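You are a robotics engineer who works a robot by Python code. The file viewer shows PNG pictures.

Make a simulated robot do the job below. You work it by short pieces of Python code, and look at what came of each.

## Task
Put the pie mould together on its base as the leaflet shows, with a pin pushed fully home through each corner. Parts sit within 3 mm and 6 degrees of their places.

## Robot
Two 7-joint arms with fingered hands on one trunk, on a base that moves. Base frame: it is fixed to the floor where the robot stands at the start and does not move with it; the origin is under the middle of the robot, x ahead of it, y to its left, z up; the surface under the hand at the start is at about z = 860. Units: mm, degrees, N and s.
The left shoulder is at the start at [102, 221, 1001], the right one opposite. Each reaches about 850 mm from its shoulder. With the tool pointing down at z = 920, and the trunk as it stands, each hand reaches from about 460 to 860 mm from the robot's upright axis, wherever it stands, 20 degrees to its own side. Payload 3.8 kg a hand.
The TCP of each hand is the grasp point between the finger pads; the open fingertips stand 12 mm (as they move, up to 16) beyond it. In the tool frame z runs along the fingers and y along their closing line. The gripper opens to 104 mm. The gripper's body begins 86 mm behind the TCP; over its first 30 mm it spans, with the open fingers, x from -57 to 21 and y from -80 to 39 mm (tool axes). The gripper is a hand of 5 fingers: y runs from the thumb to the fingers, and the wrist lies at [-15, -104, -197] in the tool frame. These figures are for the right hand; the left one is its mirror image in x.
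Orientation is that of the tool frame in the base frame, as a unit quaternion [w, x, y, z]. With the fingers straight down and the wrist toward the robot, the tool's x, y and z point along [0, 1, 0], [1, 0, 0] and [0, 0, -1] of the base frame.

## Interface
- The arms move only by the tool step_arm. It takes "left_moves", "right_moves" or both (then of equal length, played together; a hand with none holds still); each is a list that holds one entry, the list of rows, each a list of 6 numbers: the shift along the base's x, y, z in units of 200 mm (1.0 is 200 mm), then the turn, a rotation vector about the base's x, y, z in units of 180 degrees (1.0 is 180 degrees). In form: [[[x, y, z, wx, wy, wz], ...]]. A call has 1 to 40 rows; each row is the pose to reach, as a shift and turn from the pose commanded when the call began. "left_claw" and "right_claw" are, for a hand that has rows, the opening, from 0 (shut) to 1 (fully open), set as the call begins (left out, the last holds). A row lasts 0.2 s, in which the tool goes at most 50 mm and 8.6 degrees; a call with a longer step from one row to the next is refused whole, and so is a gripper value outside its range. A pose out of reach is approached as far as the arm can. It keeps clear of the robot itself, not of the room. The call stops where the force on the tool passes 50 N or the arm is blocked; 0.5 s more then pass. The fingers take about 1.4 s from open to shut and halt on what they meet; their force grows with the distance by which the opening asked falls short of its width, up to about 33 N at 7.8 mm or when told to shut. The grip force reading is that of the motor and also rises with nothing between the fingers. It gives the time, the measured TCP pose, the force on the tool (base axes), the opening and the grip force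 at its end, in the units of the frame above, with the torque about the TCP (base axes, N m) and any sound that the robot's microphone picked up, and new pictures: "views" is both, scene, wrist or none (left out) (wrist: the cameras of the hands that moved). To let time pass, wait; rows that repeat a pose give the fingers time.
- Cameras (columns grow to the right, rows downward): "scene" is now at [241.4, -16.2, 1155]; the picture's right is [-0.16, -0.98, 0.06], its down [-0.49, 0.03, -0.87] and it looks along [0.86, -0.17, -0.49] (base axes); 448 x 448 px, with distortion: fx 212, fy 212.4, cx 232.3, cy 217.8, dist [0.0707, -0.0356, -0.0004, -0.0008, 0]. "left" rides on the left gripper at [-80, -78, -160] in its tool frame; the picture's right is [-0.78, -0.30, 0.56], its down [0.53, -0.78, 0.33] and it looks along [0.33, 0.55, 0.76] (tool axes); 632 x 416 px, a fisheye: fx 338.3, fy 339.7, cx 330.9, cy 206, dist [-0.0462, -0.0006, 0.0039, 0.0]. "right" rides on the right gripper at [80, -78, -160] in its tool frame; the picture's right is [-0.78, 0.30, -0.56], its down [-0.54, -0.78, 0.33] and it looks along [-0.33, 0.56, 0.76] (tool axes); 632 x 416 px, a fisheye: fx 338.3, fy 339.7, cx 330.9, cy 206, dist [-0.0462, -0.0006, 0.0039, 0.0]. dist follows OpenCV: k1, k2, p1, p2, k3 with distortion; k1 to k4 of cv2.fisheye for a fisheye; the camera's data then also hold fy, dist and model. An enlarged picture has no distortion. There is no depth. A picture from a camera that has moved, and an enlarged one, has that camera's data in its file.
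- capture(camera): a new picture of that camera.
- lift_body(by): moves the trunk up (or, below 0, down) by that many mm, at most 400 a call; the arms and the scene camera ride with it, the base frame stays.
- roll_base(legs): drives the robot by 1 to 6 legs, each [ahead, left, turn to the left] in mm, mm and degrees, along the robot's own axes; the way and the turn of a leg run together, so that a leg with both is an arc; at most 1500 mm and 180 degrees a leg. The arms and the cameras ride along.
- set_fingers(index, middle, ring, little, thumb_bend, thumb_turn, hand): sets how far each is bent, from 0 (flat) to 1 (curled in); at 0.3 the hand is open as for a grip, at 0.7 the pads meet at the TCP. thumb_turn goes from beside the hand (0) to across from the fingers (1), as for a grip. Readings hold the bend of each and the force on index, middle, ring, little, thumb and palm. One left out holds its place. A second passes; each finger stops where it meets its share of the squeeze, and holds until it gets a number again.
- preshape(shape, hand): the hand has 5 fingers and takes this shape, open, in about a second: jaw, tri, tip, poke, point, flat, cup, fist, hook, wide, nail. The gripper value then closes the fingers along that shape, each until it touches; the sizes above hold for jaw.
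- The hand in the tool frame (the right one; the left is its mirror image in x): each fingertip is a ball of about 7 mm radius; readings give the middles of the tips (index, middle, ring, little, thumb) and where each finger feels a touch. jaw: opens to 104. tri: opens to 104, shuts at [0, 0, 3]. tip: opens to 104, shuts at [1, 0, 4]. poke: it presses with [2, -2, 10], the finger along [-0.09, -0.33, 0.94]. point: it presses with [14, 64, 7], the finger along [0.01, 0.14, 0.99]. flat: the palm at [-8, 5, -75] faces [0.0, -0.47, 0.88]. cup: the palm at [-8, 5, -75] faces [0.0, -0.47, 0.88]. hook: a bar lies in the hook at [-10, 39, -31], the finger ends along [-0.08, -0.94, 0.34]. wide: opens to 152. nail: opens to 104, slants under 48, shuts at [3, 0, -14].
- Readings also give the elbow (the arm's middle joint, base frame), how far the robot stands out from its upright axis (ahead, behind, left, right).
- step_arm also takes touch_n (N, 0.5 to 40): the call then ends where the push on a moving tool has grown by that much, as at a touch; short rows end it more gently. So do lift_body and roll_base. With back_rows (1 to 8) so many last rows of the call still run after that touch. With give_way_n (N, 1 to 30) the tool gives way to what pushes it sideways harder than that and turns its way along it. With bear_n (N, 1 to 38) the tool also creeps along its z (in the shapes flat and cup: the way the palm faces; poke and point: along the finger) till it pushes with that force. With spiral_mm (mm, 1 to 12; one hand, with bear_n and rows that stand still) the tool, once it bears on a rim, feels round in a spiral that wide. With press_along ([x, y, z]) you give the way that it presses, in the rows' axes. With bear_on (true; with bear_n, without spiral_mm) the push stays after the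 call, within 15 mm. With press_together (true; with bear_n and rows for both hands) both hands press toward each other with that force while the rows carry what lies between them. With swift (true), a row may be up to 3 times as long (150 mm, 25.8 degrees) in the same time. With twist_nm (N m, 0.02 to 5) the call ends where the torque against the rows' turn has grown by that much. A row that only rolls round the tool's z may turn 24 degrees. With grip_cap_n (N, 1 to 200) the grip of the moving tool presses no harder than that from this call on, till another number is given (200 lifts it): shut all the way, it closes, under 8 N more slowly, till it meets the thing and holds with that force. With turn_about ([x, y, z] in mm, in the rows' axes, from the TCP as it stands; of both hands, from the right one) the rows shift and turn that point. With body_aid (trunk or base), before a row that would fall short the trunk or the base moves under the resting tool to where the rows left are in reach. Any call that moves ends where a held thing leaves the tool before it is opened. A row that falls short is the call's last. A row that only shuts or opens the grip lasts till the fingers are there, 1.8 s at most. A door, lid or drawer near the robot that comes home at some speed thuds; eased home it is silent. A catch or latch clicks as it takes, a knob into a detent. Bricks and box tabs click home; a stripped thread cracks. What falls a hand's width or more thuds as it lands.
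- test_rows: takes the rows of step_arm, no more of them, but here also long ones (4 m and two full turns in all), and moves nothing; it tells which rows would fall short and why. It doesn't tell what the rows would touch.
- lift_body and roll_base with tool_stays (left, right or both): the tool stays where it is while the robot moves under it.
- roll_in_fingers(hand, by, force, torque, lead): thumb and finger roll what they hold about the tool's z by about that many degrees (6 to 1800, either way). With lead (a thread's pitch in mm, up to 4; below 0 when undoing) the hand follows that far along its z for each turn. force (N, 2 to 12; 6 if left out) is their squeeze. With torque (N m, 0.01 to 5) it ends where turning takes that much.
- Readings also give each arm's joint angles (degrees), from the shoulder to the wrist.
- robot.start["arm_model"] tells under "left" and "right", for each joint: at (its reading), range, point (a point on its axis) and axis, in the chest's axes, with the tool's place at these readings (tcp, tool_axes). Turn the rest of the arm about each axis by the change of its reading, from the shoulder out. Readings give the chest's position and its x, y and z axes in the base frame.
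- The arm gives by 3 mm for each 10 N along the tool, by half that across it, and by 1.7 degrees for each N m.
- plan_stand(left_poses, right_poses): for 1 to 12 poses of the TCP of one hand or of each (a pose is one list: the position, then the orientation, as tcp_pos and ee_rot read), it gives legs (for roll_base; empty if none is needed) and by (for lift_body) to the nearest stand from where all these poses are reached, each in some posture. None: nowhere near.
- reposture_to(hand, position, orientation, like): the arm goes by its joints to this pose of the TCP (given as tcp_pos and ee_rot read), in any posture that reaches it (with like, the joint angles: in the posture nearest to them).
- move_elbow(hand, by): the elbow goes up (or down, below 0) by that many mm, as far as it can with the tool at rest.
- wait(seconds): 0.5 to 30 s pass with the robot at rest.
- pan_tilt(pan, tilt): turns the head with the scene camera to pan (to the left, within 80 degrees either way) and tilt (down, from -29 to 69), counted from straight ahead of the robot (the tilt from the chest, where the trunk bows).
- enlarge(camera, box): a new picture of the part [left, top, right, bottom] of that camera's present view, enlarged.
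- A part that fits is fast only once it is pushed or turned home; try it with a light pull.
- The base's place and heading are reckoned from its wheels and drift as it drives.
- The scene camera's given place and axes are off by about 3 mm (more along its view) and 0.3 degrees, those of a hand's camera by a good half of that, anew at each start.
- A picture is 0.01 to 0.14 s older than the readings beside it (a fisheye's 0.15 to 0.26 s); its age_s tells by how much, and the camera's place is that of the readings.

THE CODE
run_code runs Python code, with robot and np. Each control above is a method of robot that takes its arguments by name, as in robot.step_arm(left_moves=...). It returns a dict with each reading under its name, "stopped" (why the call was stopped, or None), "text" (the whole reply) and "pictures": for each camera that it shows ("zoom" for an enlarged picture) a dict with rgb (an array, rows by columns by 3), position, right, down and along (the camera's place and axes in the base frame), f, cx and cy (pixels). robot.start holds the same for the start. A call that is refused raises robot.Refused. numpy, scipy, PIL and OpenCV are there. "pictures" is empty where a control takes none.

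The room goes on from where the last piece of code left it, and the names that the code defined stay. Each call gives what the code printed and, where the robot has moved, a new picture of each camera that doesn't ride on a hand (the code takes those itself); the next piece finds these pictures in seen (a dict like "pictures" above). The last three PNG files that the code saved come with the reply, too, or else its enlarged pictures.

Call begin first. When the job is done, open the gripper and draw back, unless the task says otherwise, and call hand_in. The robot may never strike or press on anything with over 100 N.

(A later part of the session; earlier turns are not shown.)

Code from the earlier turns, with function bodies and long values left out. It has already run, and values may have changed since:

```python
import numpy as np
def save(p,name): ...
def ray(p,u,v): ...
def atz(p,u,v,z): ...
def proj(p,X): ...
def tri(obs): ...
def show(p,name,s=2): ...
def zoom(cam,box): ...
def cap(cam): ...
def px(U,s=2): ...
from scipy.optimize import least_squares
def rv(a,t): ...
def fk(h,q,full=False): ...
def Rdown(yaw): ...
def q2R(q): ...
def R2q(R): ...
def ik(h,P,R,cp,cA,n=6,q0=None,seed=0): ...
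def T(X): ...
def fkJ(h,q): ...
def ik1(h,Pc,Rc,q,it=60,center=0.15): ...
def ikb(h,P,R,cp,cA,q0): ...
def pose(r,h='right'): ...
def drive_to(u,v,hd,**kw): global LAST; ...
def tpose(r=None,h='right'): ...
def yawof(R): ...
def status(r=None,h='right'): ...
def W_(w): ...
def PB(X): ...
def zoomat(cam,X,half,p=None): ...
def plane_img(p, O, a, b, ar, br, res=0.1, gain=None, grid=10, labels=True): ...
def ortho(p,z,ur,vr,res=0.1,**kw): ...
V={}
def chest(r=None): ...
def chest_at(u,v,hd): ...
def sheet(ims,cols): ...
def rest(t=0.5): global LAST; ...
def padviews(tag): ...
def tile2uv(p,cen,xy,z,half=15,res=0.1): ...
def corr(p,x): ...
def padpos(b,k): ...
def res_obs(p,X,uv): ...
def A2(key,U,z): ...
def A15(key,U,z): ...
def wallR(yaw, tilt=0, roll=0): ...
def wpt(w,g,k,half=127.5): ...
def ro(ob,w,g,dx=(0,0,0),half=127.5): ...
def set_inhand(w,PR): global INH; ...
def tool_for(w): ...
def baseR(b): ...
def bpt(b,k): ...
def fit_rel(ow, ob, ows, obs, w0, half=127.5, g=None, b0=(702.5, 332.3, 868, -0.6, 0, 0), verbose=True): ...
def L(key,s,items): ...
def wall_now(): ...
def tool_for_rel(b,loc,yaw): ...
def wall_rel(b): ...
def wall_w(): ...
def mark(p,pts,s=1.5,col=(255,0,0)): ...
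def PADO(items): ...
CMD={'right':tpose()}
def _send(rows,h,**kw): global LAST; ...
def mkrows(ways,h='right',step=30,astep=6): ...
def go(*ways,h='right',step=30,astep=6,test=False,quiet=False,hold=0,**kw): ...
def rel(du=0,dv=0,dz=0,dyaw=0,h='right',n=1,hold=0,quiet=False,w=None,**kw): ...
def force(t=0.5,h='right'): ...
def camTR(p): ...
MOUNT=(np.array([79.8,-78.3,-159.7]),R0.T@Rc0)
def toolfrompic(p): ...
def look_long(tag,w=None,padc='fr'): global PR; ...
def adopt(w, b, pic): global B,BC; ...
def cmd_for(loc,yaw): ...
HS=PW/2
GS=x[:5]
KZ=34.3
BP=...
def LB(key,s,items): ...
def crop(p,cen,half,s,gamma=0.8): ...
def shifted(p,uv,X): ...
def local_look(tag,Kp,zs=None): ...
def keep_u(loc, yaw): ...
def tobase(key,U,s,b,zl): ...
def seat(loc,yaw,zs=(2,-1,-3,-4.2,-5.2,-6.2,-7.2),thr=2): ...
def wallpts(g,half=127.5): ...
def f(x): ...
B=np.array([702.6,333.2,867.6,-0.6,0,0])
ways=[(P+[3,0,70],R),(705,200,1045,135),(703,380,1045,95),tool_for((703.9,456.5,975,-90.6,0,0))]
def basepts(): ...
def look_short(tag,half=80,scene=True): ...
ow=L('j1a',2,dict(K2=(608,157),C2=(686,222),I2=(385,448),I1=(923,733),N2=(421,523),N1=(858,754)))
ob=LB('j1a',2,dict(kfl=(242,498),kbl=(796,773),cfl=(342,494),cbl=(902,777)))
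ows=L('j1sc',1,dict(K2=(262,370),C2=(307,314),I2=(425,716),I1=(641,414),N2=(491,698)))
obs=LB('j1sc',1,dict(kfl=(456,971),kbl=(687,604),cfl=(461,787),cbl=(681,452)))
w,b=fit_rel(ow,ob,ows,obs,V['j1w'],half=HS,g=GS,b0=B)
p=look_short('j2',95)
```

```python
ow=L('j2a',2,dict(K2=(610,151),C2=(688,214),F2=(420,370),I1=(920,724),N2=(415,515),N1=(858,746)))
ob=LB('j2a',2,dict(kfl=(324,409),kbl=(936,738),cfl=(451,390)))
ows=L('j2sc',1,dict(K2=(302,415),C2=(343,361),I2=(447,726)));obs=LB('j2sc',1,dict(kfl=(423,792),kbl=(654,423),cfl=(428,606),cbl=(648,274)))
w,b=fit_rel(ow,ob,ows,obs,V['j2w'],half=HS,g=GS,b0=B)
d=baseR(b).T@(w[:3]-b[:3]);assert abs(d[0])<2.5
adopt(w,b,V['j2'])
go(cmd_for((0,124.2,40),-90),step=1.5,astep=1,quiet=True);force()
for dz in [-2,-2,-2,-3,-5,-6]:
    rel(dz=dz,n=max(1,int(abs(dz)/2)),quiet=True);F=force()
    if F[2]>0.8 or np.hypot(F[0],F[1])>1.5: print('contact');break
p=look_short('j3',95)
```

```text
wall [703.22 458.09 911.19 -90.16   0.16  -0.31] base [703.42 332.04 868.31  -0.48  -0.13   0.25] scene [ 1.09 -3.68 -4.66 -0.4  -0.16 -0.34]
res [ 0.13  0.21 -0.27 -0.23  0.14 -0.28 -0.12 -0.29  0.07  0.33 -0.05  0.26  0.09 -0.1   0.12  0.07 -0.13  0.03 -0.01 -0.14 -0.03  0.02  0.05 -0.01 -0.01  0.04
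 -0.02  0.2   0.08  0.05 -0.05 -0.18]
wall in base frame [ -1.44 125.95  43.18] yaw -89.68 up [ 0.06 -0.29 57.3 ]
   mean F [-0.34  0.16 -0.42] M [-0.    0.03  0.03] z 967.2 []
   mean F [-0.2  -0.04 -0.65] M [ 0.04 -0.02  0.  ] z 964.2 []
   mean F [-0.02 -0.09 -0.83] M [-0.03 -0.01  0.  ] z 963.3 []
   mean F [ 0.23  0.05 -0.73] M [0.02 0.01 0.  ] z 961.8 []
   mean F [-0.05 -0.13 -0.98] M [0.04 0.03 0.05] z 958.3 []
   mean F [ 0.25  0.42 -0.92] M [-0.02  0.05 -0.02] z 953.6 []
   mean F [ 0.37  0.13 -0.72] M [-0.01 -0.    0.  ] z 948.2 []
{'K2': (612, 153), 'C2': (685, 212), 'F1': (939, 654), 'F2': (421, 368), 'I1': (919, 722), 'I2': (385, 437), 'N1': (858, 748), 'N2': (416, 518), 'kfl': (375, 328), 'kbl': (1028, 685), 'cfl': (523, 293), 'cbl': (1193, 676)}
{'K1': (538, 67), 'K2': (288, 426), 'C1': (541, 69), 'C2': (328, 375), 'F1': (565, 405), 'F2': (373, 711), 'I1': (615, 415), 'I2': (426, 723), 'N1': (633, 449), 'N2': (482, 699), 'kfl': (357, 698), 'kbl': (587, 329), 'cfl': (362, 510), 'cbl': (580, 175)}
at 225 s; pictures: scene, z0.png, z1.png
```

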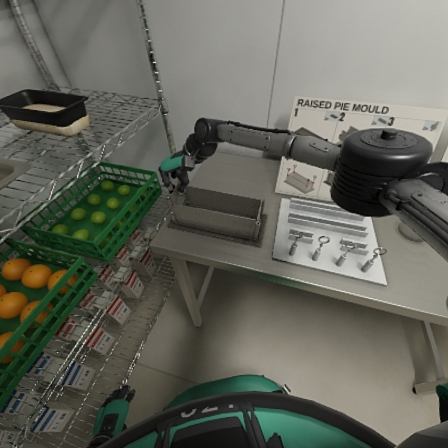

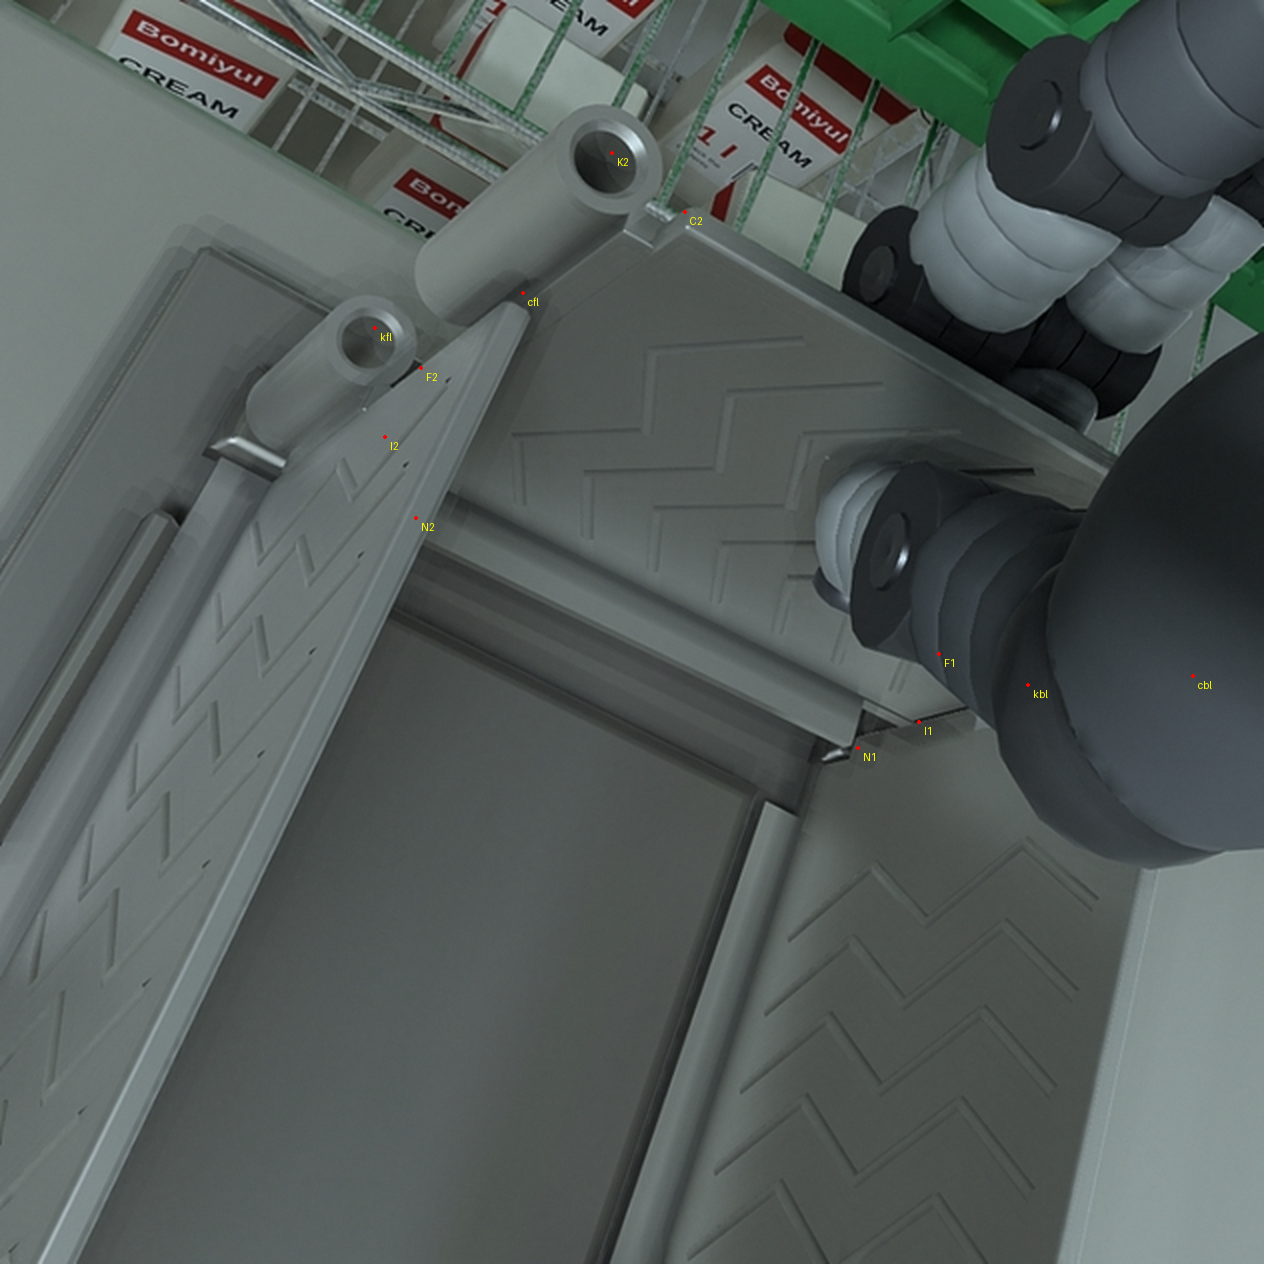

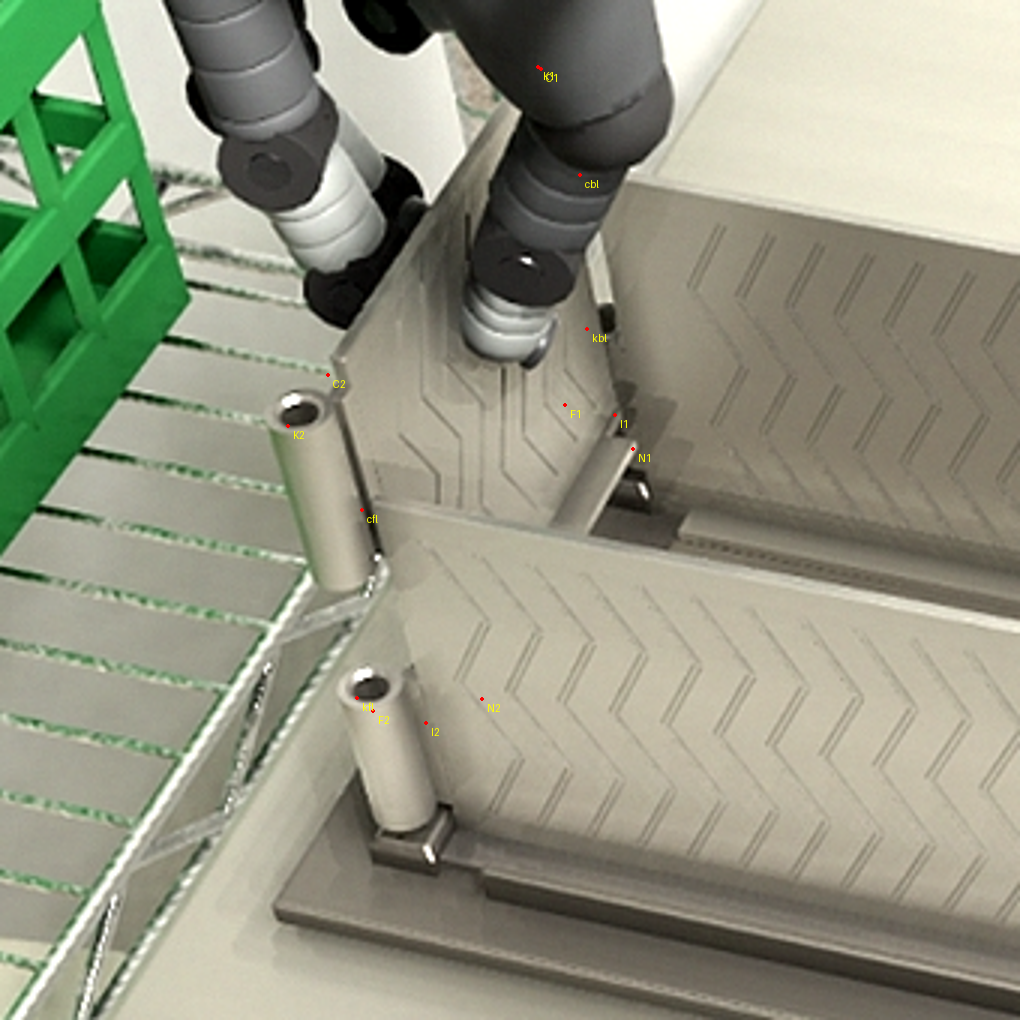

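```python
BP['Pl']=tobase('j2a',(177,314),2,B,-4.4);BP['Fl']=tobase('j2a',(704,833),2,B,-2.9);BP['pl']=tobase('j2a',(198,496),2,B,0);print(BP['Pl'],BP['Fl'],BP['pl'])
ow=L('j3a',2,dict(K2=(609,159),C2=(689,220),I1=(912,724),N1=(852,747)))
ob=LB('j3a',2,dict(kfl=(371,338),cfl=(519,305),Pl=(207,248),Fl=(765,801),pl=(236,439)))
ows=L('j3sc',1,dict(K2=(299,410),C2=(338,357),N1=(637,441)));obs=LB('j3sc',1,dict(kfl=(370,685),cfl=(375,497)))
w,b=fit_rel(ow,ob,ows,obs,V['j3w'],half=HS,g=GS,b0=B)
d=baseR(b).T@(w[:3]-b[:3]);assert abs(d[0])<2
adopt(w,b,V['j3'])
for z in (16,10,5):
    go(cmd_for((0,123.6,z),-90),step=2,astep=1,quiet=True);F=force()
    if F[2]>0.8 or np.hypot(F[0],F[1])>1.5: print('contact');break
p=look_short('j4',95)
```

```text
(np.float64(-65.62), np.float64(144.59), np.float64(-4.4)) (np.float64(35.42), np.float64(113.33), np.float64(-2.9)) (np.float64(-51.21), np.float64(122.47), np.float64(0.0))
wall [706.18 456.03 885.13 -90.35  -0.14  -0.79] base [702.99 331.45 865.86  -0.98  -0.21   0.31] scene [-1.84  5.74 -3.9   0.21  0.16  0.  ]
res [ 0.29  0.17 -0.27 -0.14 -0.01 -0.27 -0.09  0.19  0.22  0.04 -0.06  0.06  0.17 -0.02  0.22  0.02 -0.45 -0.05 -0.03 -0.12  0.01  0.13  0.11 -0.13 -0.11  0.02
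  0.02  0.11]
wall in base frame [  0.94 124.54  19.73] yaw -89.36 up [ 0.48 -0.06 57.3 ]
   mean F [ 0.07  0.02 -0.22] M [0.   0.   0.01] z 944.2 []
   mean F [ 0.11  0.41 -1.01] M [-0.02 -0.02  0.  ] z 937.8 []
   mean F [ 0.28  0.31 -0.9 ] M [ 0.   -0.03  0.01] z 933.4 []
{'K2': (619, 162), 'C2': (693, 219), 'F1': (938, 654), 'F2': (424, 373), 'I1': (918, 722), 'I2': (389, 442), 'N1': (858, 748), 'N2': (419, 522), 'kfl': (436, 302), 'kbl': (1100, 677), 'cfl': (605, 265)}
{'K1': (533, 75), 'K2': (288, 436), 'C1': (536, 78), 'C2': (327, 386), 'F1': (565, 402), 'F2': (376, 709), 'I1': (613, 411), 'I2': (428, 720), 'N1': (631, 445), 'N2': (483, 696), 'kfl': (345, 632), 'kbl': (579, 266), 'cfl': (350, 446), 'cbl': (572, 113)}
at 229 s; pictures: scene, z0.png, z1.png
```

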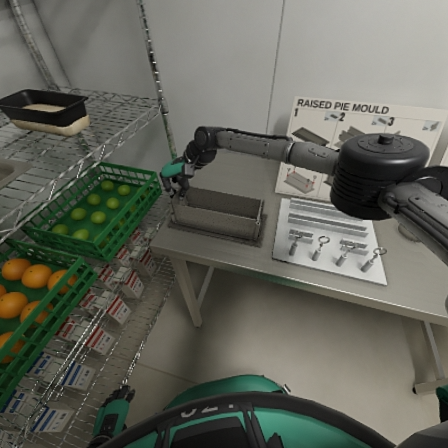

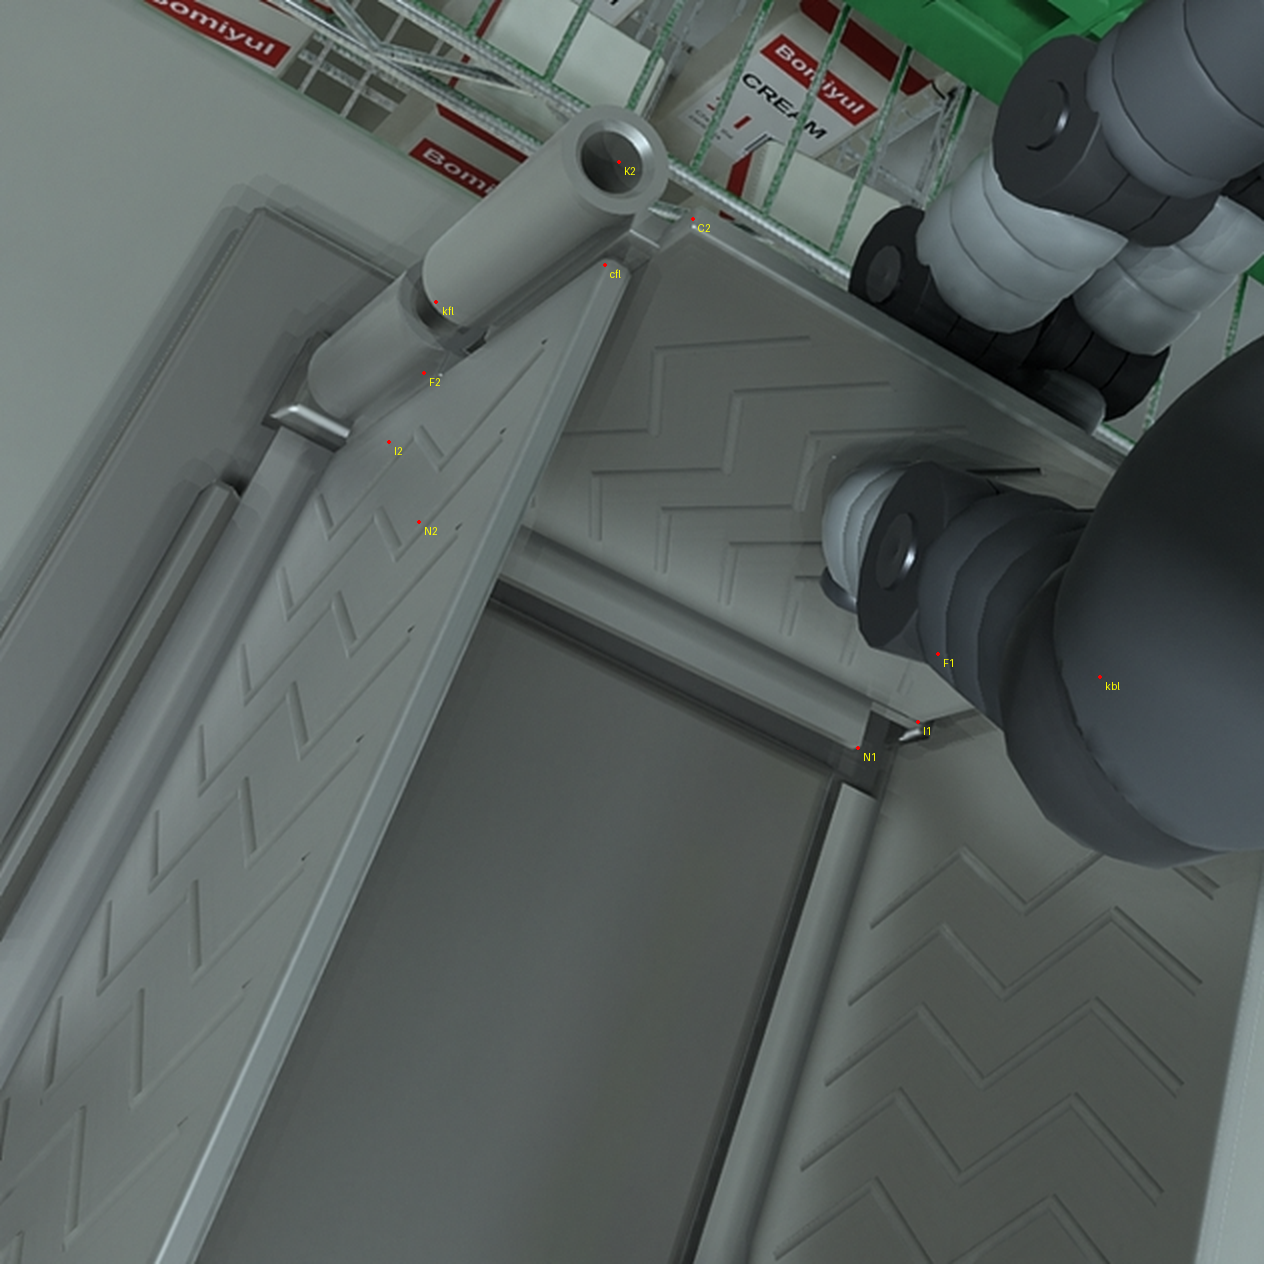

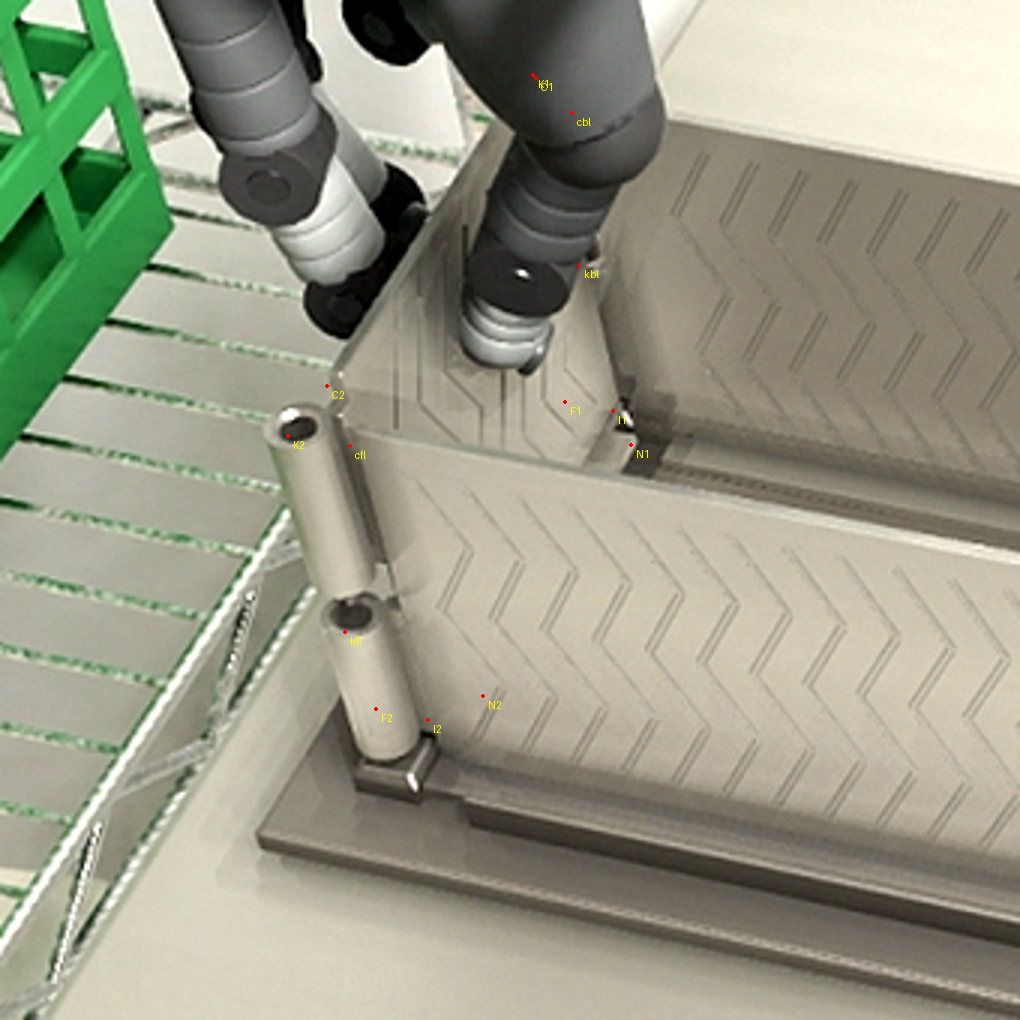

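```python
ow=L('j4a',2,dict(K2=(615,159),C2=(696,219),I1=(920,724),N1=(859,748)))
ob=LB('j4a',2,dict(cfl=(613,262),Pl=(258,209),Fl=(843,782),pl=(295,407)))
ows=L('j4sc',1,dict(K2=(297,426),C2=(336,373),N1=(638,438)));obs=LB('j4sc',1,dict(kfl=(354,614),cfl=(358,428)))
w,b=fit_rel(ow,ob,ows,obs,V['j4w'],half=HS,g=GS,b0=B)
d=baseR(b).T@(w[:3]-b[:3]);assert abs(d[0])<2
adopt(w,b,V['j4'])
seat((0,123.3),-90)
p=look_short('j5',95)
```

```text
wall [705.26 454.88 870.75 -90.66  -0.82  -0.08] base [704.1  331.67 867.07  -0.8   -0.19   0.04] scene [-0.55  4.4  -2.45  0.26 -0.   -0.09]
res [ 0.31  0.13 -0.29 -0.13 -0.09 -0.2  -0.01  0.16  0.11  0.07  0.33 -0.06  0.16 -0.03 -0.51  0.08  0.06 -0.15 -0.03  0.17  0.06 -0.13 -0.13  0.1   0.04  0.02]
wall in base frame [ -0.57 123.21   4.08] yaw -89.86 up [ 0.04  0.63 57.3 ]
2   mean F [-0.41  0.29 -0.92] M [ 0.02 -0.02 -0.03] z 932.2 []
-1   mean F [ 0.11 -0.06 -0.06] M [-0.02 -0.02 -0.01] z 929.2 []
-3   mean F [-0.04  0.85 -0.26] M [-0.01 -0.03  0.  ] z 926.9 []
-4.2   mean F [ 0.2   0.25 -0.63] M [-0.02 -0.01  0.  ] z 925.2 []
-5.2   mean F [0.78 0.37 0.32] M [0.01 0.   0.03] z 924.4 []
-6.2   mean F [0.8  0.66 2.36] M [0.04 0.01 0.02] z 924.2 []
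{'K2': (618, 160), 'C2': (693, 217), 'F1': (939, 654), 'F2': (422, 376), 'I1': (919, 723), 'I2': (387, 445), 'N1': (859, 749), 'N2': (418, 525), 'kfl': (486, 275), 'kbl': (1163, 661), 'cfl': (669, 227)}
{'K1': (543, 81), 'K2': (304, 443), 'C1': (546, 84), 'C2': (342, 393), 'F1': (572, 403), 'F2': (388, 710), 'I1': (620, 412), 'I2': (439, 721), 'N1': (638, 446), 'N2': (494, 697), 'kfl': (345, 589), 'kbl': (576, 221), 'cfl': (349, 403), 'cbl': (569, 69)}
at 236 s; pictures: scene, z0.png, z1.png
```

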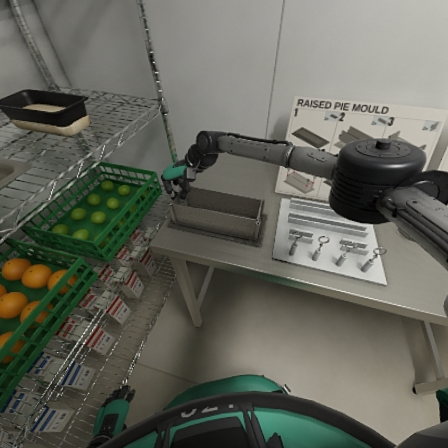

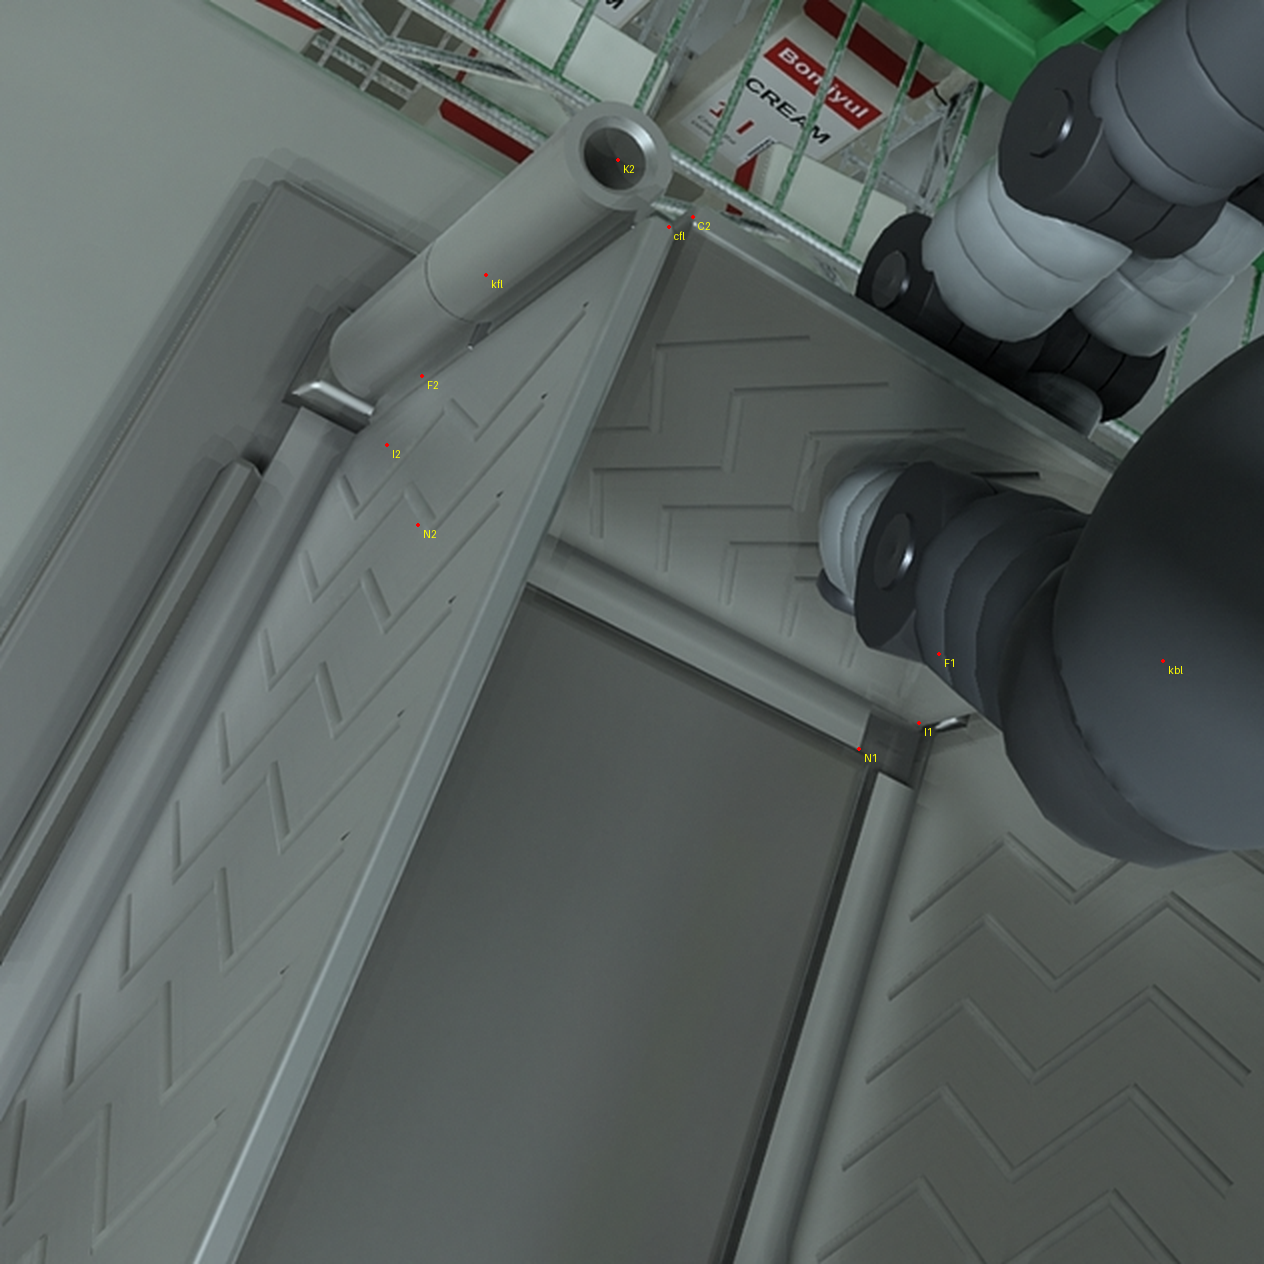

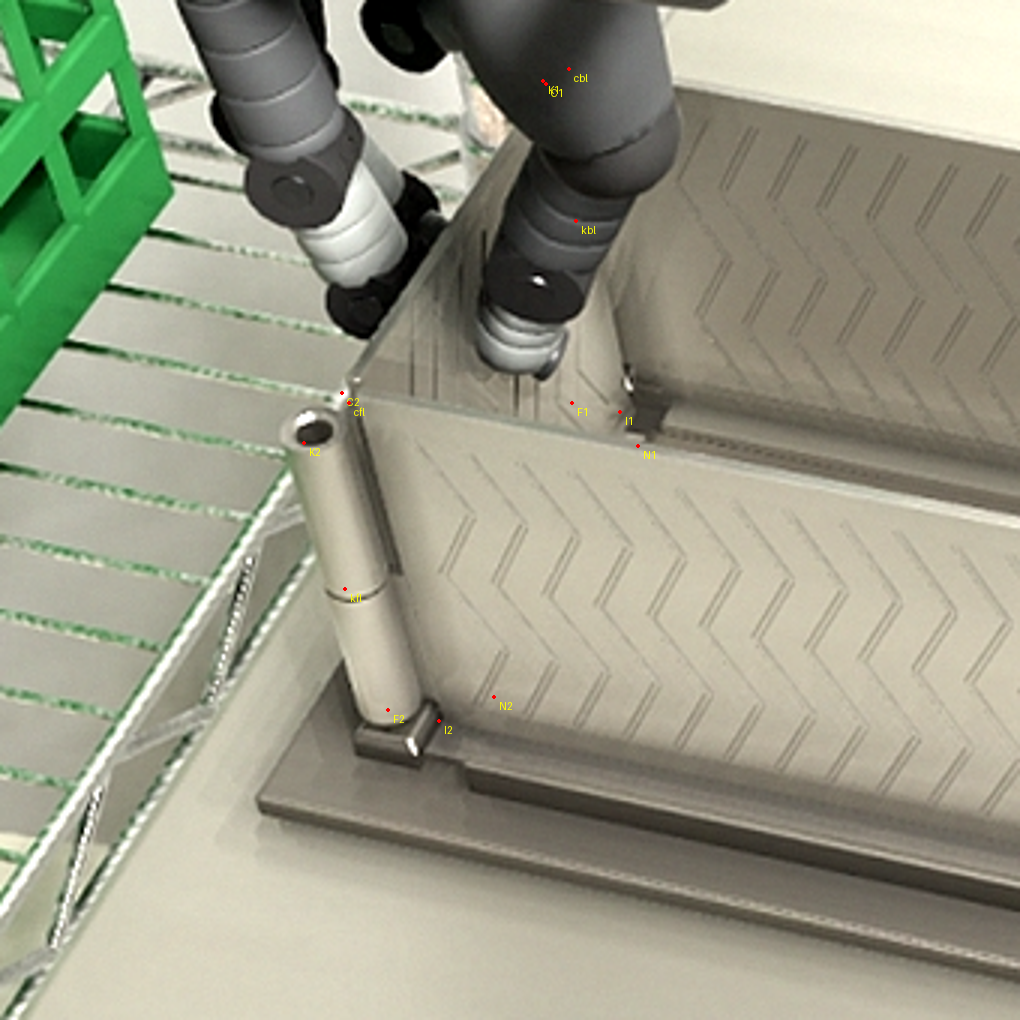

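```python
rel(dz=0.8,quiet=True)
rel(right_claw=0.2,hold=5)
rel(dz=50,n=4,quiet=True)
def over(u,v,yaw,z=1010):
    R=Rdown(yaw);c=R@MOUNT[0];return (u-c[0],v-c[1],z,yaw)
def sight(tag,u,v,yaw,via=(),z=1010):
    ways=list(via)+[over(u,v,yaw,z)]
    if not go(*ways,test=True): return None
    go(*ways,quiet=True);rest();p=cap('right');V[tag]=zoomat('right',(u,v,925),30,p);print(tag,T(p['position']))
    return ortho(V[tag],936.6,(u-10,u+10),(v-10,v+10),0.04,grid=5)
ims=[sight('bfl',657,460.5,10,via=[(715,440,1020,80)]),sight('bbl',750,459.5,20)]
sheet([i for i in ims if i],2).save('z0.png')
```

```text
P [703.75 456.69 923.5 ] yaw 88.67 zax [ -0.22   3.33 -57.2 ] F [ 0.47 -0.68 -1.4 ] M [ 0.02 -0.02  0.01] w 19.5 gf 0.0 stop None
   q [83.8, 11.0, -94.2, 53.1, 106.9, -43.2, -32.6] elb [ 561.14   59.77 1179.5 ] ff [0.0, 0.1, 0.0, 0.1, 0.0, 0.0]
every row is in reach
bfl [ 657.27  462.84 1171.9 ]
every row is in reach
bbl [ 748.06  462.22 1172.9 ]
at 245 s; pictures: scene, z0.png
```

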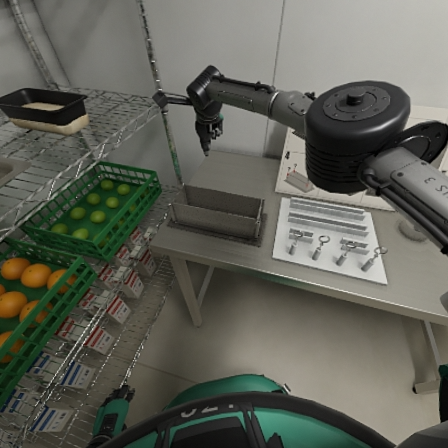

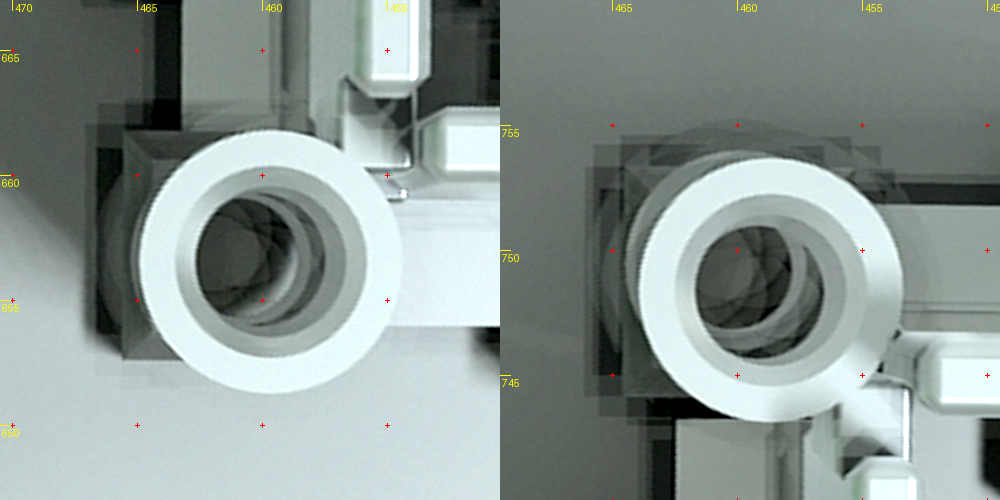

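```python
go((760,300,1030,15),(720,150,1040,10),quiet=True)
S1=[(630,-77,950,0),(630,-77,1030,0),(630,-15,950,0),(630,45,950,0),(630,106,950,0),(630,106,1030,0)]
S2=[(657,206,1030,0),(657,206,960,0),(749,206,960,0),(657,461,1030,0),(657,461,960,0),(750,460,1030,0),(750,460,960,0)]
for st in [(171,155,24),(130,150,15),(130,170,10),(150,170,5),(110,160,12)]:
    c,A_=chest_at(*st);print(st)
    for S_ in (S1,S2):
        q=np.array([70,78,-66,130,54,-77,66.]);out=[]
        for w_ in S_:
            e,q,pts,mg=ikb('right',w_[:3],Rdown(w_[3]),c,A_,q);out.append((round(e),round(mg),round(q[3])))
        print('   ',out)
```

```text
(171, 155, 24)
    [(0, 1, 143), (20, 1, 143), (8, 1, 143), (0, 2, 142), (0, 6, 138), (0, 4, 140)]
    [(0, 21, 123), (0, 22, 122), (0, 34, 104), (0, 21, 67), (0, 21, 66), (0, 16, 43), (0, 15, 40)]
(130, 150, 15)
    [(0, 15, 129), (0, 13, 131), (0, 15, 129), (0, 17, 127), (0, 22, 122), (0, 20, 124)]
    [(0, 27, 107), (0, 32, 105), (0, 40, 84), (0, 2, 39), (1, 1, 35), (160, 1, 3), (163, 1, 3)]
(130, 170, 10)
    [(0, 19, 125), (0, 17, 127), (0, 19, 125), (0, 20, 124), (0, 24, 120), (0, 22, 122)]
    [(0, 29, 105), (0, 33, 104), (0, 41, 81), (16, 1, 39), (32, 1, 36), (202, 1, 3), (206, 1, 3)]
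(150, 170, 5)
    [(0, 19, 125), (0, 17, 127), (0, 18, 126), (0, 20, 124), (0, 24, 120), (0, 22, 122)]
    [(0, 29, 105), (0, 33, 103), (0, 41, 81), (83, 1, 40), (95, 1, 38), (234, 1, 9), (247, 1, 8)]
(110, 160, 12)
    [(0, 22, 122), (0, 20, 124), (0, 21, 123), (0, 23, 121), (0, 27, 117), (0, 26, 118)]
    [(0, 29, 101), (0, 34, 100), (0, 42, 76), (59, 1, 28), (78, 1, 25), (117, 8, 25), (123, 8, 25)]
at 248 s; pictures: scene
```

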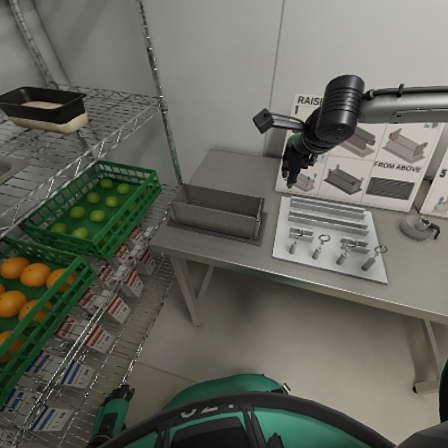

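```python
for st in [(158,155,21),(150,160,22),(145,165,24),(155,165,20)]:
    c,A_=chest_at(*st);print(st)
    for S_ in (S1,S2):
        q=np.array([70,78,-66,130,54,-77,66.]);out=[]
        for w_ in S_:
            e,q,pts,mg=ikb('right',w_[:3],Rdown(w_[3]),c,A_,q);out.append((round(e),round(mg),round(q[3])))
        print('   ',out)
```

```text
(158, 155, 21)
    [(0, 6, 138), (0, 3, 141), (0, 5, 139), (0, 7, 137), (0, 11, 133), (0, 9, 135)]
    [(0, 24, 118), (0, 27, 117), (0, 36, 98), (0, 17, 60), (0, 16, 59), (0, 6, 26), (0, 2, 18)]
(150, 160, 22)
    [(0, 7, 137), (0, 5, 139), (0, 6, 138), (0, 7, 137), (0, 11, 133), (0, 9, 135)]
    [(0, 24, 118), (0, 27, 117), (0, 36, 98), (0, 19, 62), (0, 19, 60), (0, 9, 29), (0, 6, 24)]
(145, 165, 24)
    [(0, 7, 137), (0, 5, 139), (0, 5, 139), (0, 6, 138), (0, 10, 134), (0, 8, 136)]
    [(0, 23, 120), (0, 25, 119), (0, 36, 100), (0, 23, 65), (0, 23, 64), (0, 16, 37), (0, 14, 33)]
(155, 165, 20)
    [(0, 7, 137), (0, 5, 139), (0, 6, 138), (0, 7, 137), (0, 11, 133), (0, 9, 135)]
    [(0, 24, 118), (0, 27, 117), (0, 37, 98), (0, 17, 62), (0, 17, 60), (0, 7, 29), (0, 5, 23)]
at 248 s; pictures: none, as the robot has not moved
```

```python
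drive_to(145,164,24);CMD['right']=tpose()
go((632,106,1015,-0.6),right_claw=0.28);rest()
p=cap('right');V['k1']=p;show(p,'z0.png',1.5)
V['k1a']=zoomat('right',(632,106,925),45,p);show(V['k1a'],'z1.png',1.5)
V['k1s']=zoomat('scene',(632,75,925),37);show(V['k1s'],'z2.png',2)
```

```text
stand [152.27 163.33] 23.617529583397282 None
P [ 631.28  106.4  1012.8 ] yaw -0.47 zax [  0.13   0.19 -57.3 ] F [ 0.35 -0.08 -0.1 ] M [ 0.   -0.03 -0.02] w 26.5 gf 0.0 stop None
   q [125.0, 71.8, -124.3, 136.6, 55.3, -79.6, 93.0] elb [ 472.89 -227.31 1262.9 ] ff [0.0, 0.0, 0.0, 0.0, 0.0, 0.0]
at 251 s; pictures: scene, z0.png, z1.png, z2.png
```

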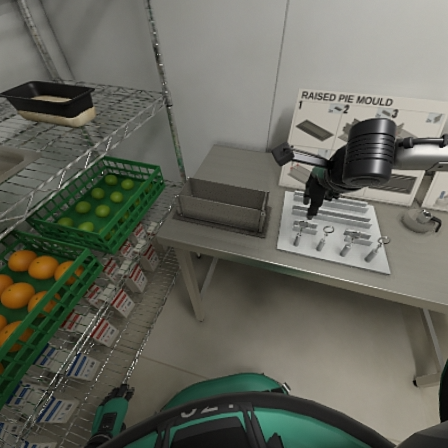

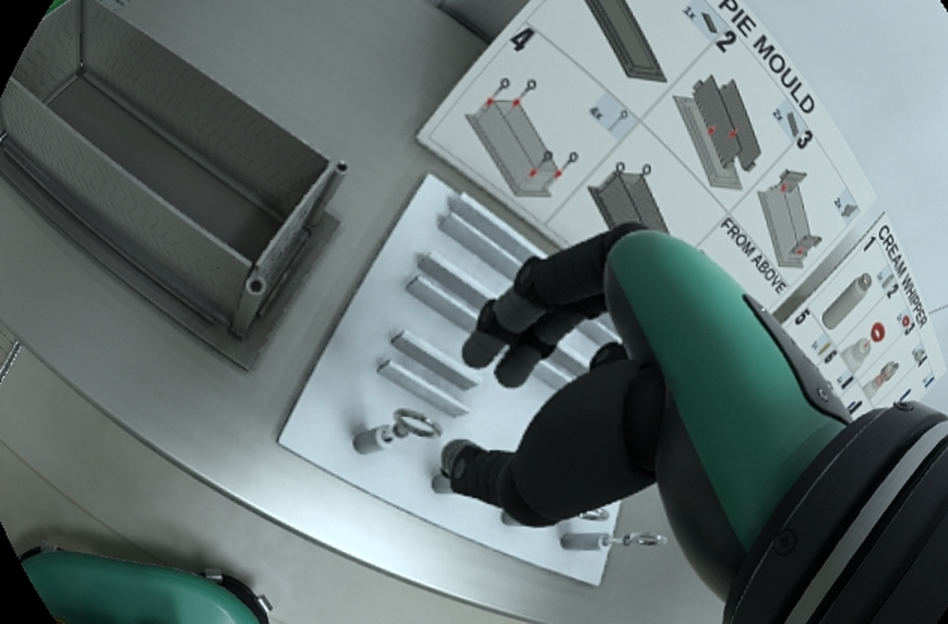

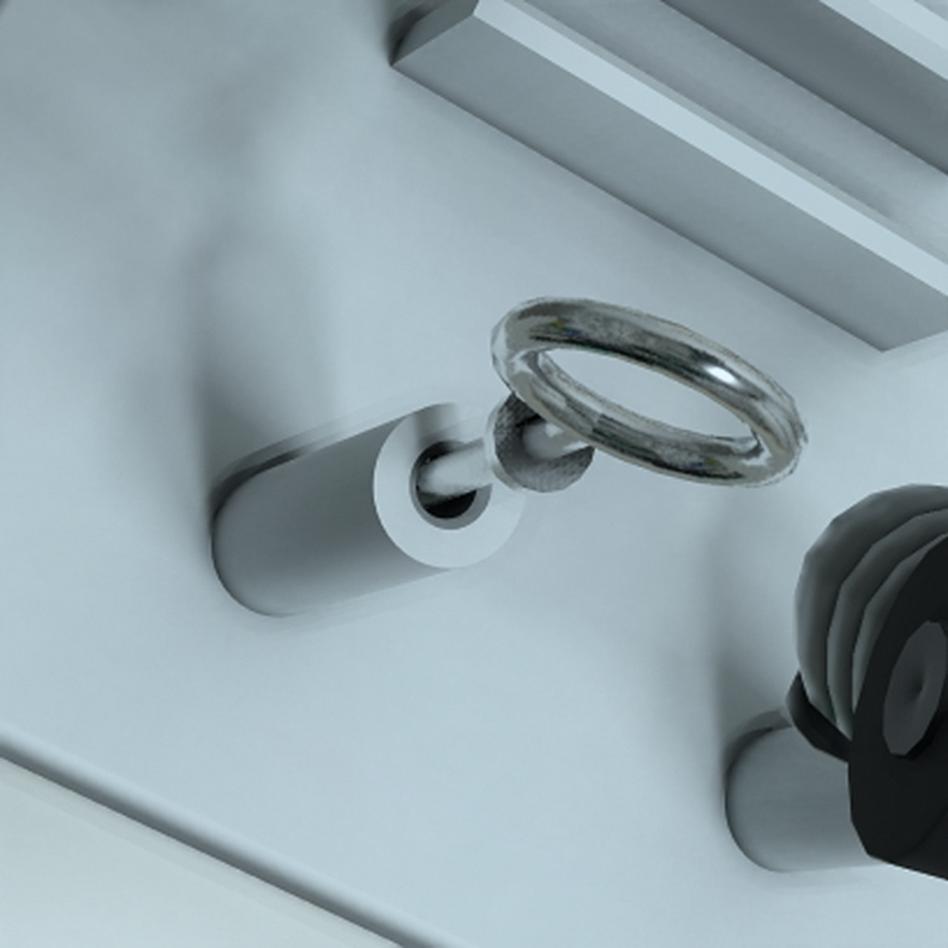

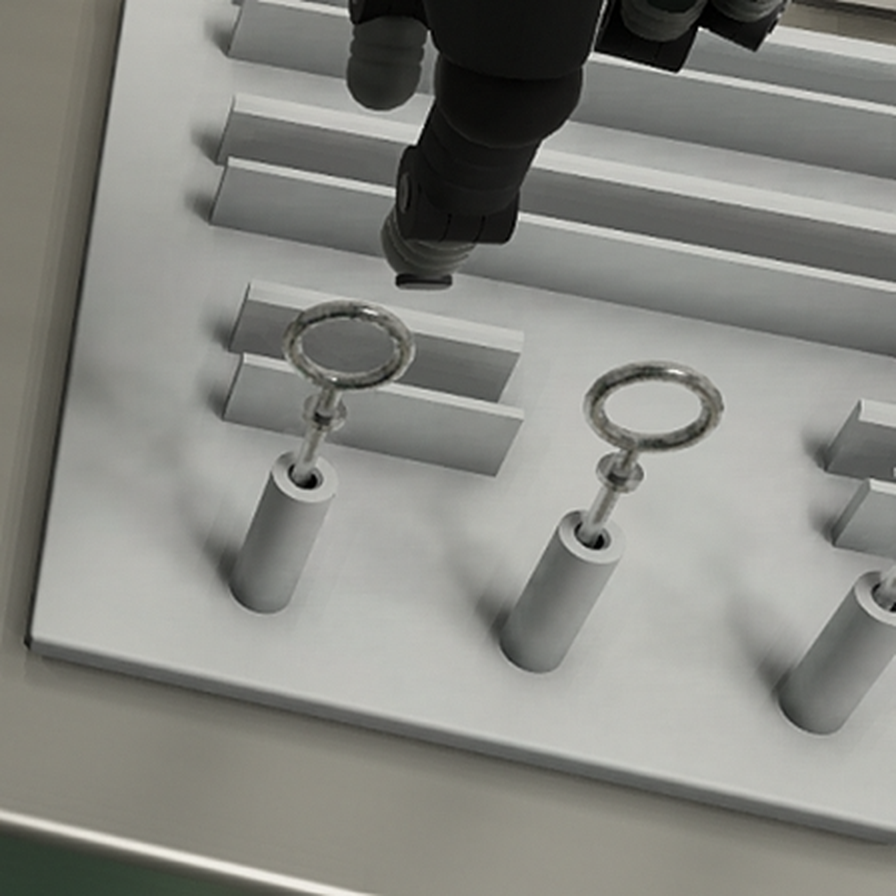

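```python
Ht=A15('k1a',(451,486),904.5);sc=shifted(V['k1s'],px((304,477)),Ht);print(Ht)
for a,c in [((542,441),(324,411)),((649,392),(349,345))]:
    X,e=tri([(V['k1a'],*px(a,1.5)),(sc,*px(c))]);print(T(X),e)
Rc=T(X)
a=plane_img(V['k1a'],[Rc[0],0,0],[0,1,0],[0,0,1],(Rc[1]+22,Rc[1]-22),(970,895),0.08,grid=5)
c=plane_img(sc,[Rc[0],0,0],[0,1,0],[0,0,1],(Rc[1]+22,Rc[1]-22),(970,895),0.08,grid=5)
sheet([a,c],2).save('z0.png')
```

```text
[632.66 102.51 904.5 ]
[632.93 103.74 926.7 ] [0.02, 0.02]
[633.77 103.93 947.24] [0.18, 0.18]
at 251 s; pictures: z0.png
```

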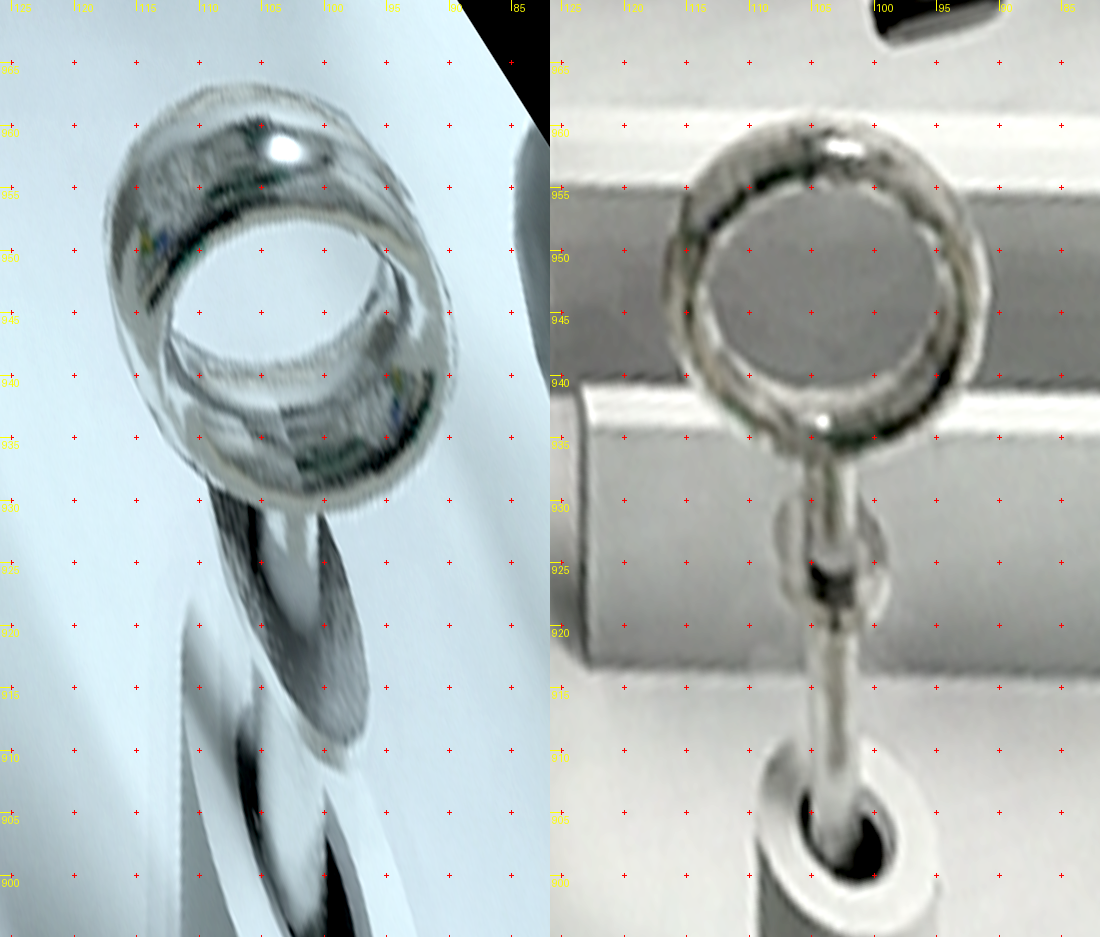

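```python
LAST=robot.preshape(shape='tip',hand='right');print(LAST['right_fingertips'])
rel(right_claw=0.04,hold=6,grip_cap_n=12);print(LAST['right_fingertips'],LAST['right_gripper_width'])
show(zoom('right',[280,190,400,310]),'z0.png',1.5)
show(zoomat('scene',tpose()[0]+[0,0,15],37),'z1.png',2)
rel(right_claw=0.0,hold=4,grip_cap_n=12);print(LAST['right_fingertips'],LAST['right_gripper_width'],[l for l in LAST['text'].split('\n') if 'touch' in l])
rel(right_claw=0.2,hold=4);print(LAST['right_fingertips'],LAST['right_gripper_width'])
```

```text
[[0.8, 57.5, 1.9], [-9.2, -4.0, -44.0], [-24.4, -6.8, -55.3], [-36.0, -7.5, -61.2], [0.7, -57.4, 2.8]]
P [ 631.47  106.47 1012.9 ] yaw -0.47 zax [  0.    0.  -57.3] F [0.06 0.13 0.2 ] M [-0.01  0.01 -0.02] w 3.5 gf 0.0 stop None
   q [125.0, 71.7, -124.3, 136.5, 55.5, -79.6, 92.9] elb [ 475.28 -229.93 1267.  ] ff [0.1, 0.1, 0.0, 0.0, 0.0, 0.1]
[[1.0, 9.1, 4.0], [-9.2, -4.1, -47.1], [-24.4, -6.8, -55.3], [-36.6, -7.8, -62.5], [0.4, -10.0, 2.9]] 3.5
P [ 631.47  106.47 1012.9 ] yaw -0.47 zax [  0.    0.  -57.3] F [-0.83  0.22  0.  ] M [0.01 0.01 0.  ] w 0.0 gf 12.2 stop None
   q [125.0, 71.7, -124.3, 136.5, 55.5, -79.6, 92.9] elb [ 475.28 -229.93 1267.  ] ff [0.1, 0.0, 0.0, 0.1, 0.0, 0.0]
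[[4.7, 4.0, 3.2], [-9.4, -3.9, -55.8], [-25.1, -6.1, -63.1], [-36.1, -6.9, -67.4], [-0.2, -4.1, 3.2]] 0.0 []
P [ 631.47  106.47 1012.9 ] yaw -0.47 zax [  0.    0.  -57.3] F [0.27 0.42 0.  ] M [ 0.04 -0.    0.  ] w 22.0 gf 0.0 stop None
   q [125.0, 71.7, -124.3, 136.5, 55.5, -79.6, 92.9] elb [ 475.28 -229.93 1267.  ] ff [0.1, 0.0, 0.1, 0.0, 0.1, 0.0]
[[1.1, 18.1, 3.8], [-9.0, -2.1, -46.6], [-26.1, -6.9, -56.2], [-36.2, -8.9, -61.8], [0.2, -18.1, 2.9]] 22.0
at 259 s; pictures: scene, z0.png, z1.png
```

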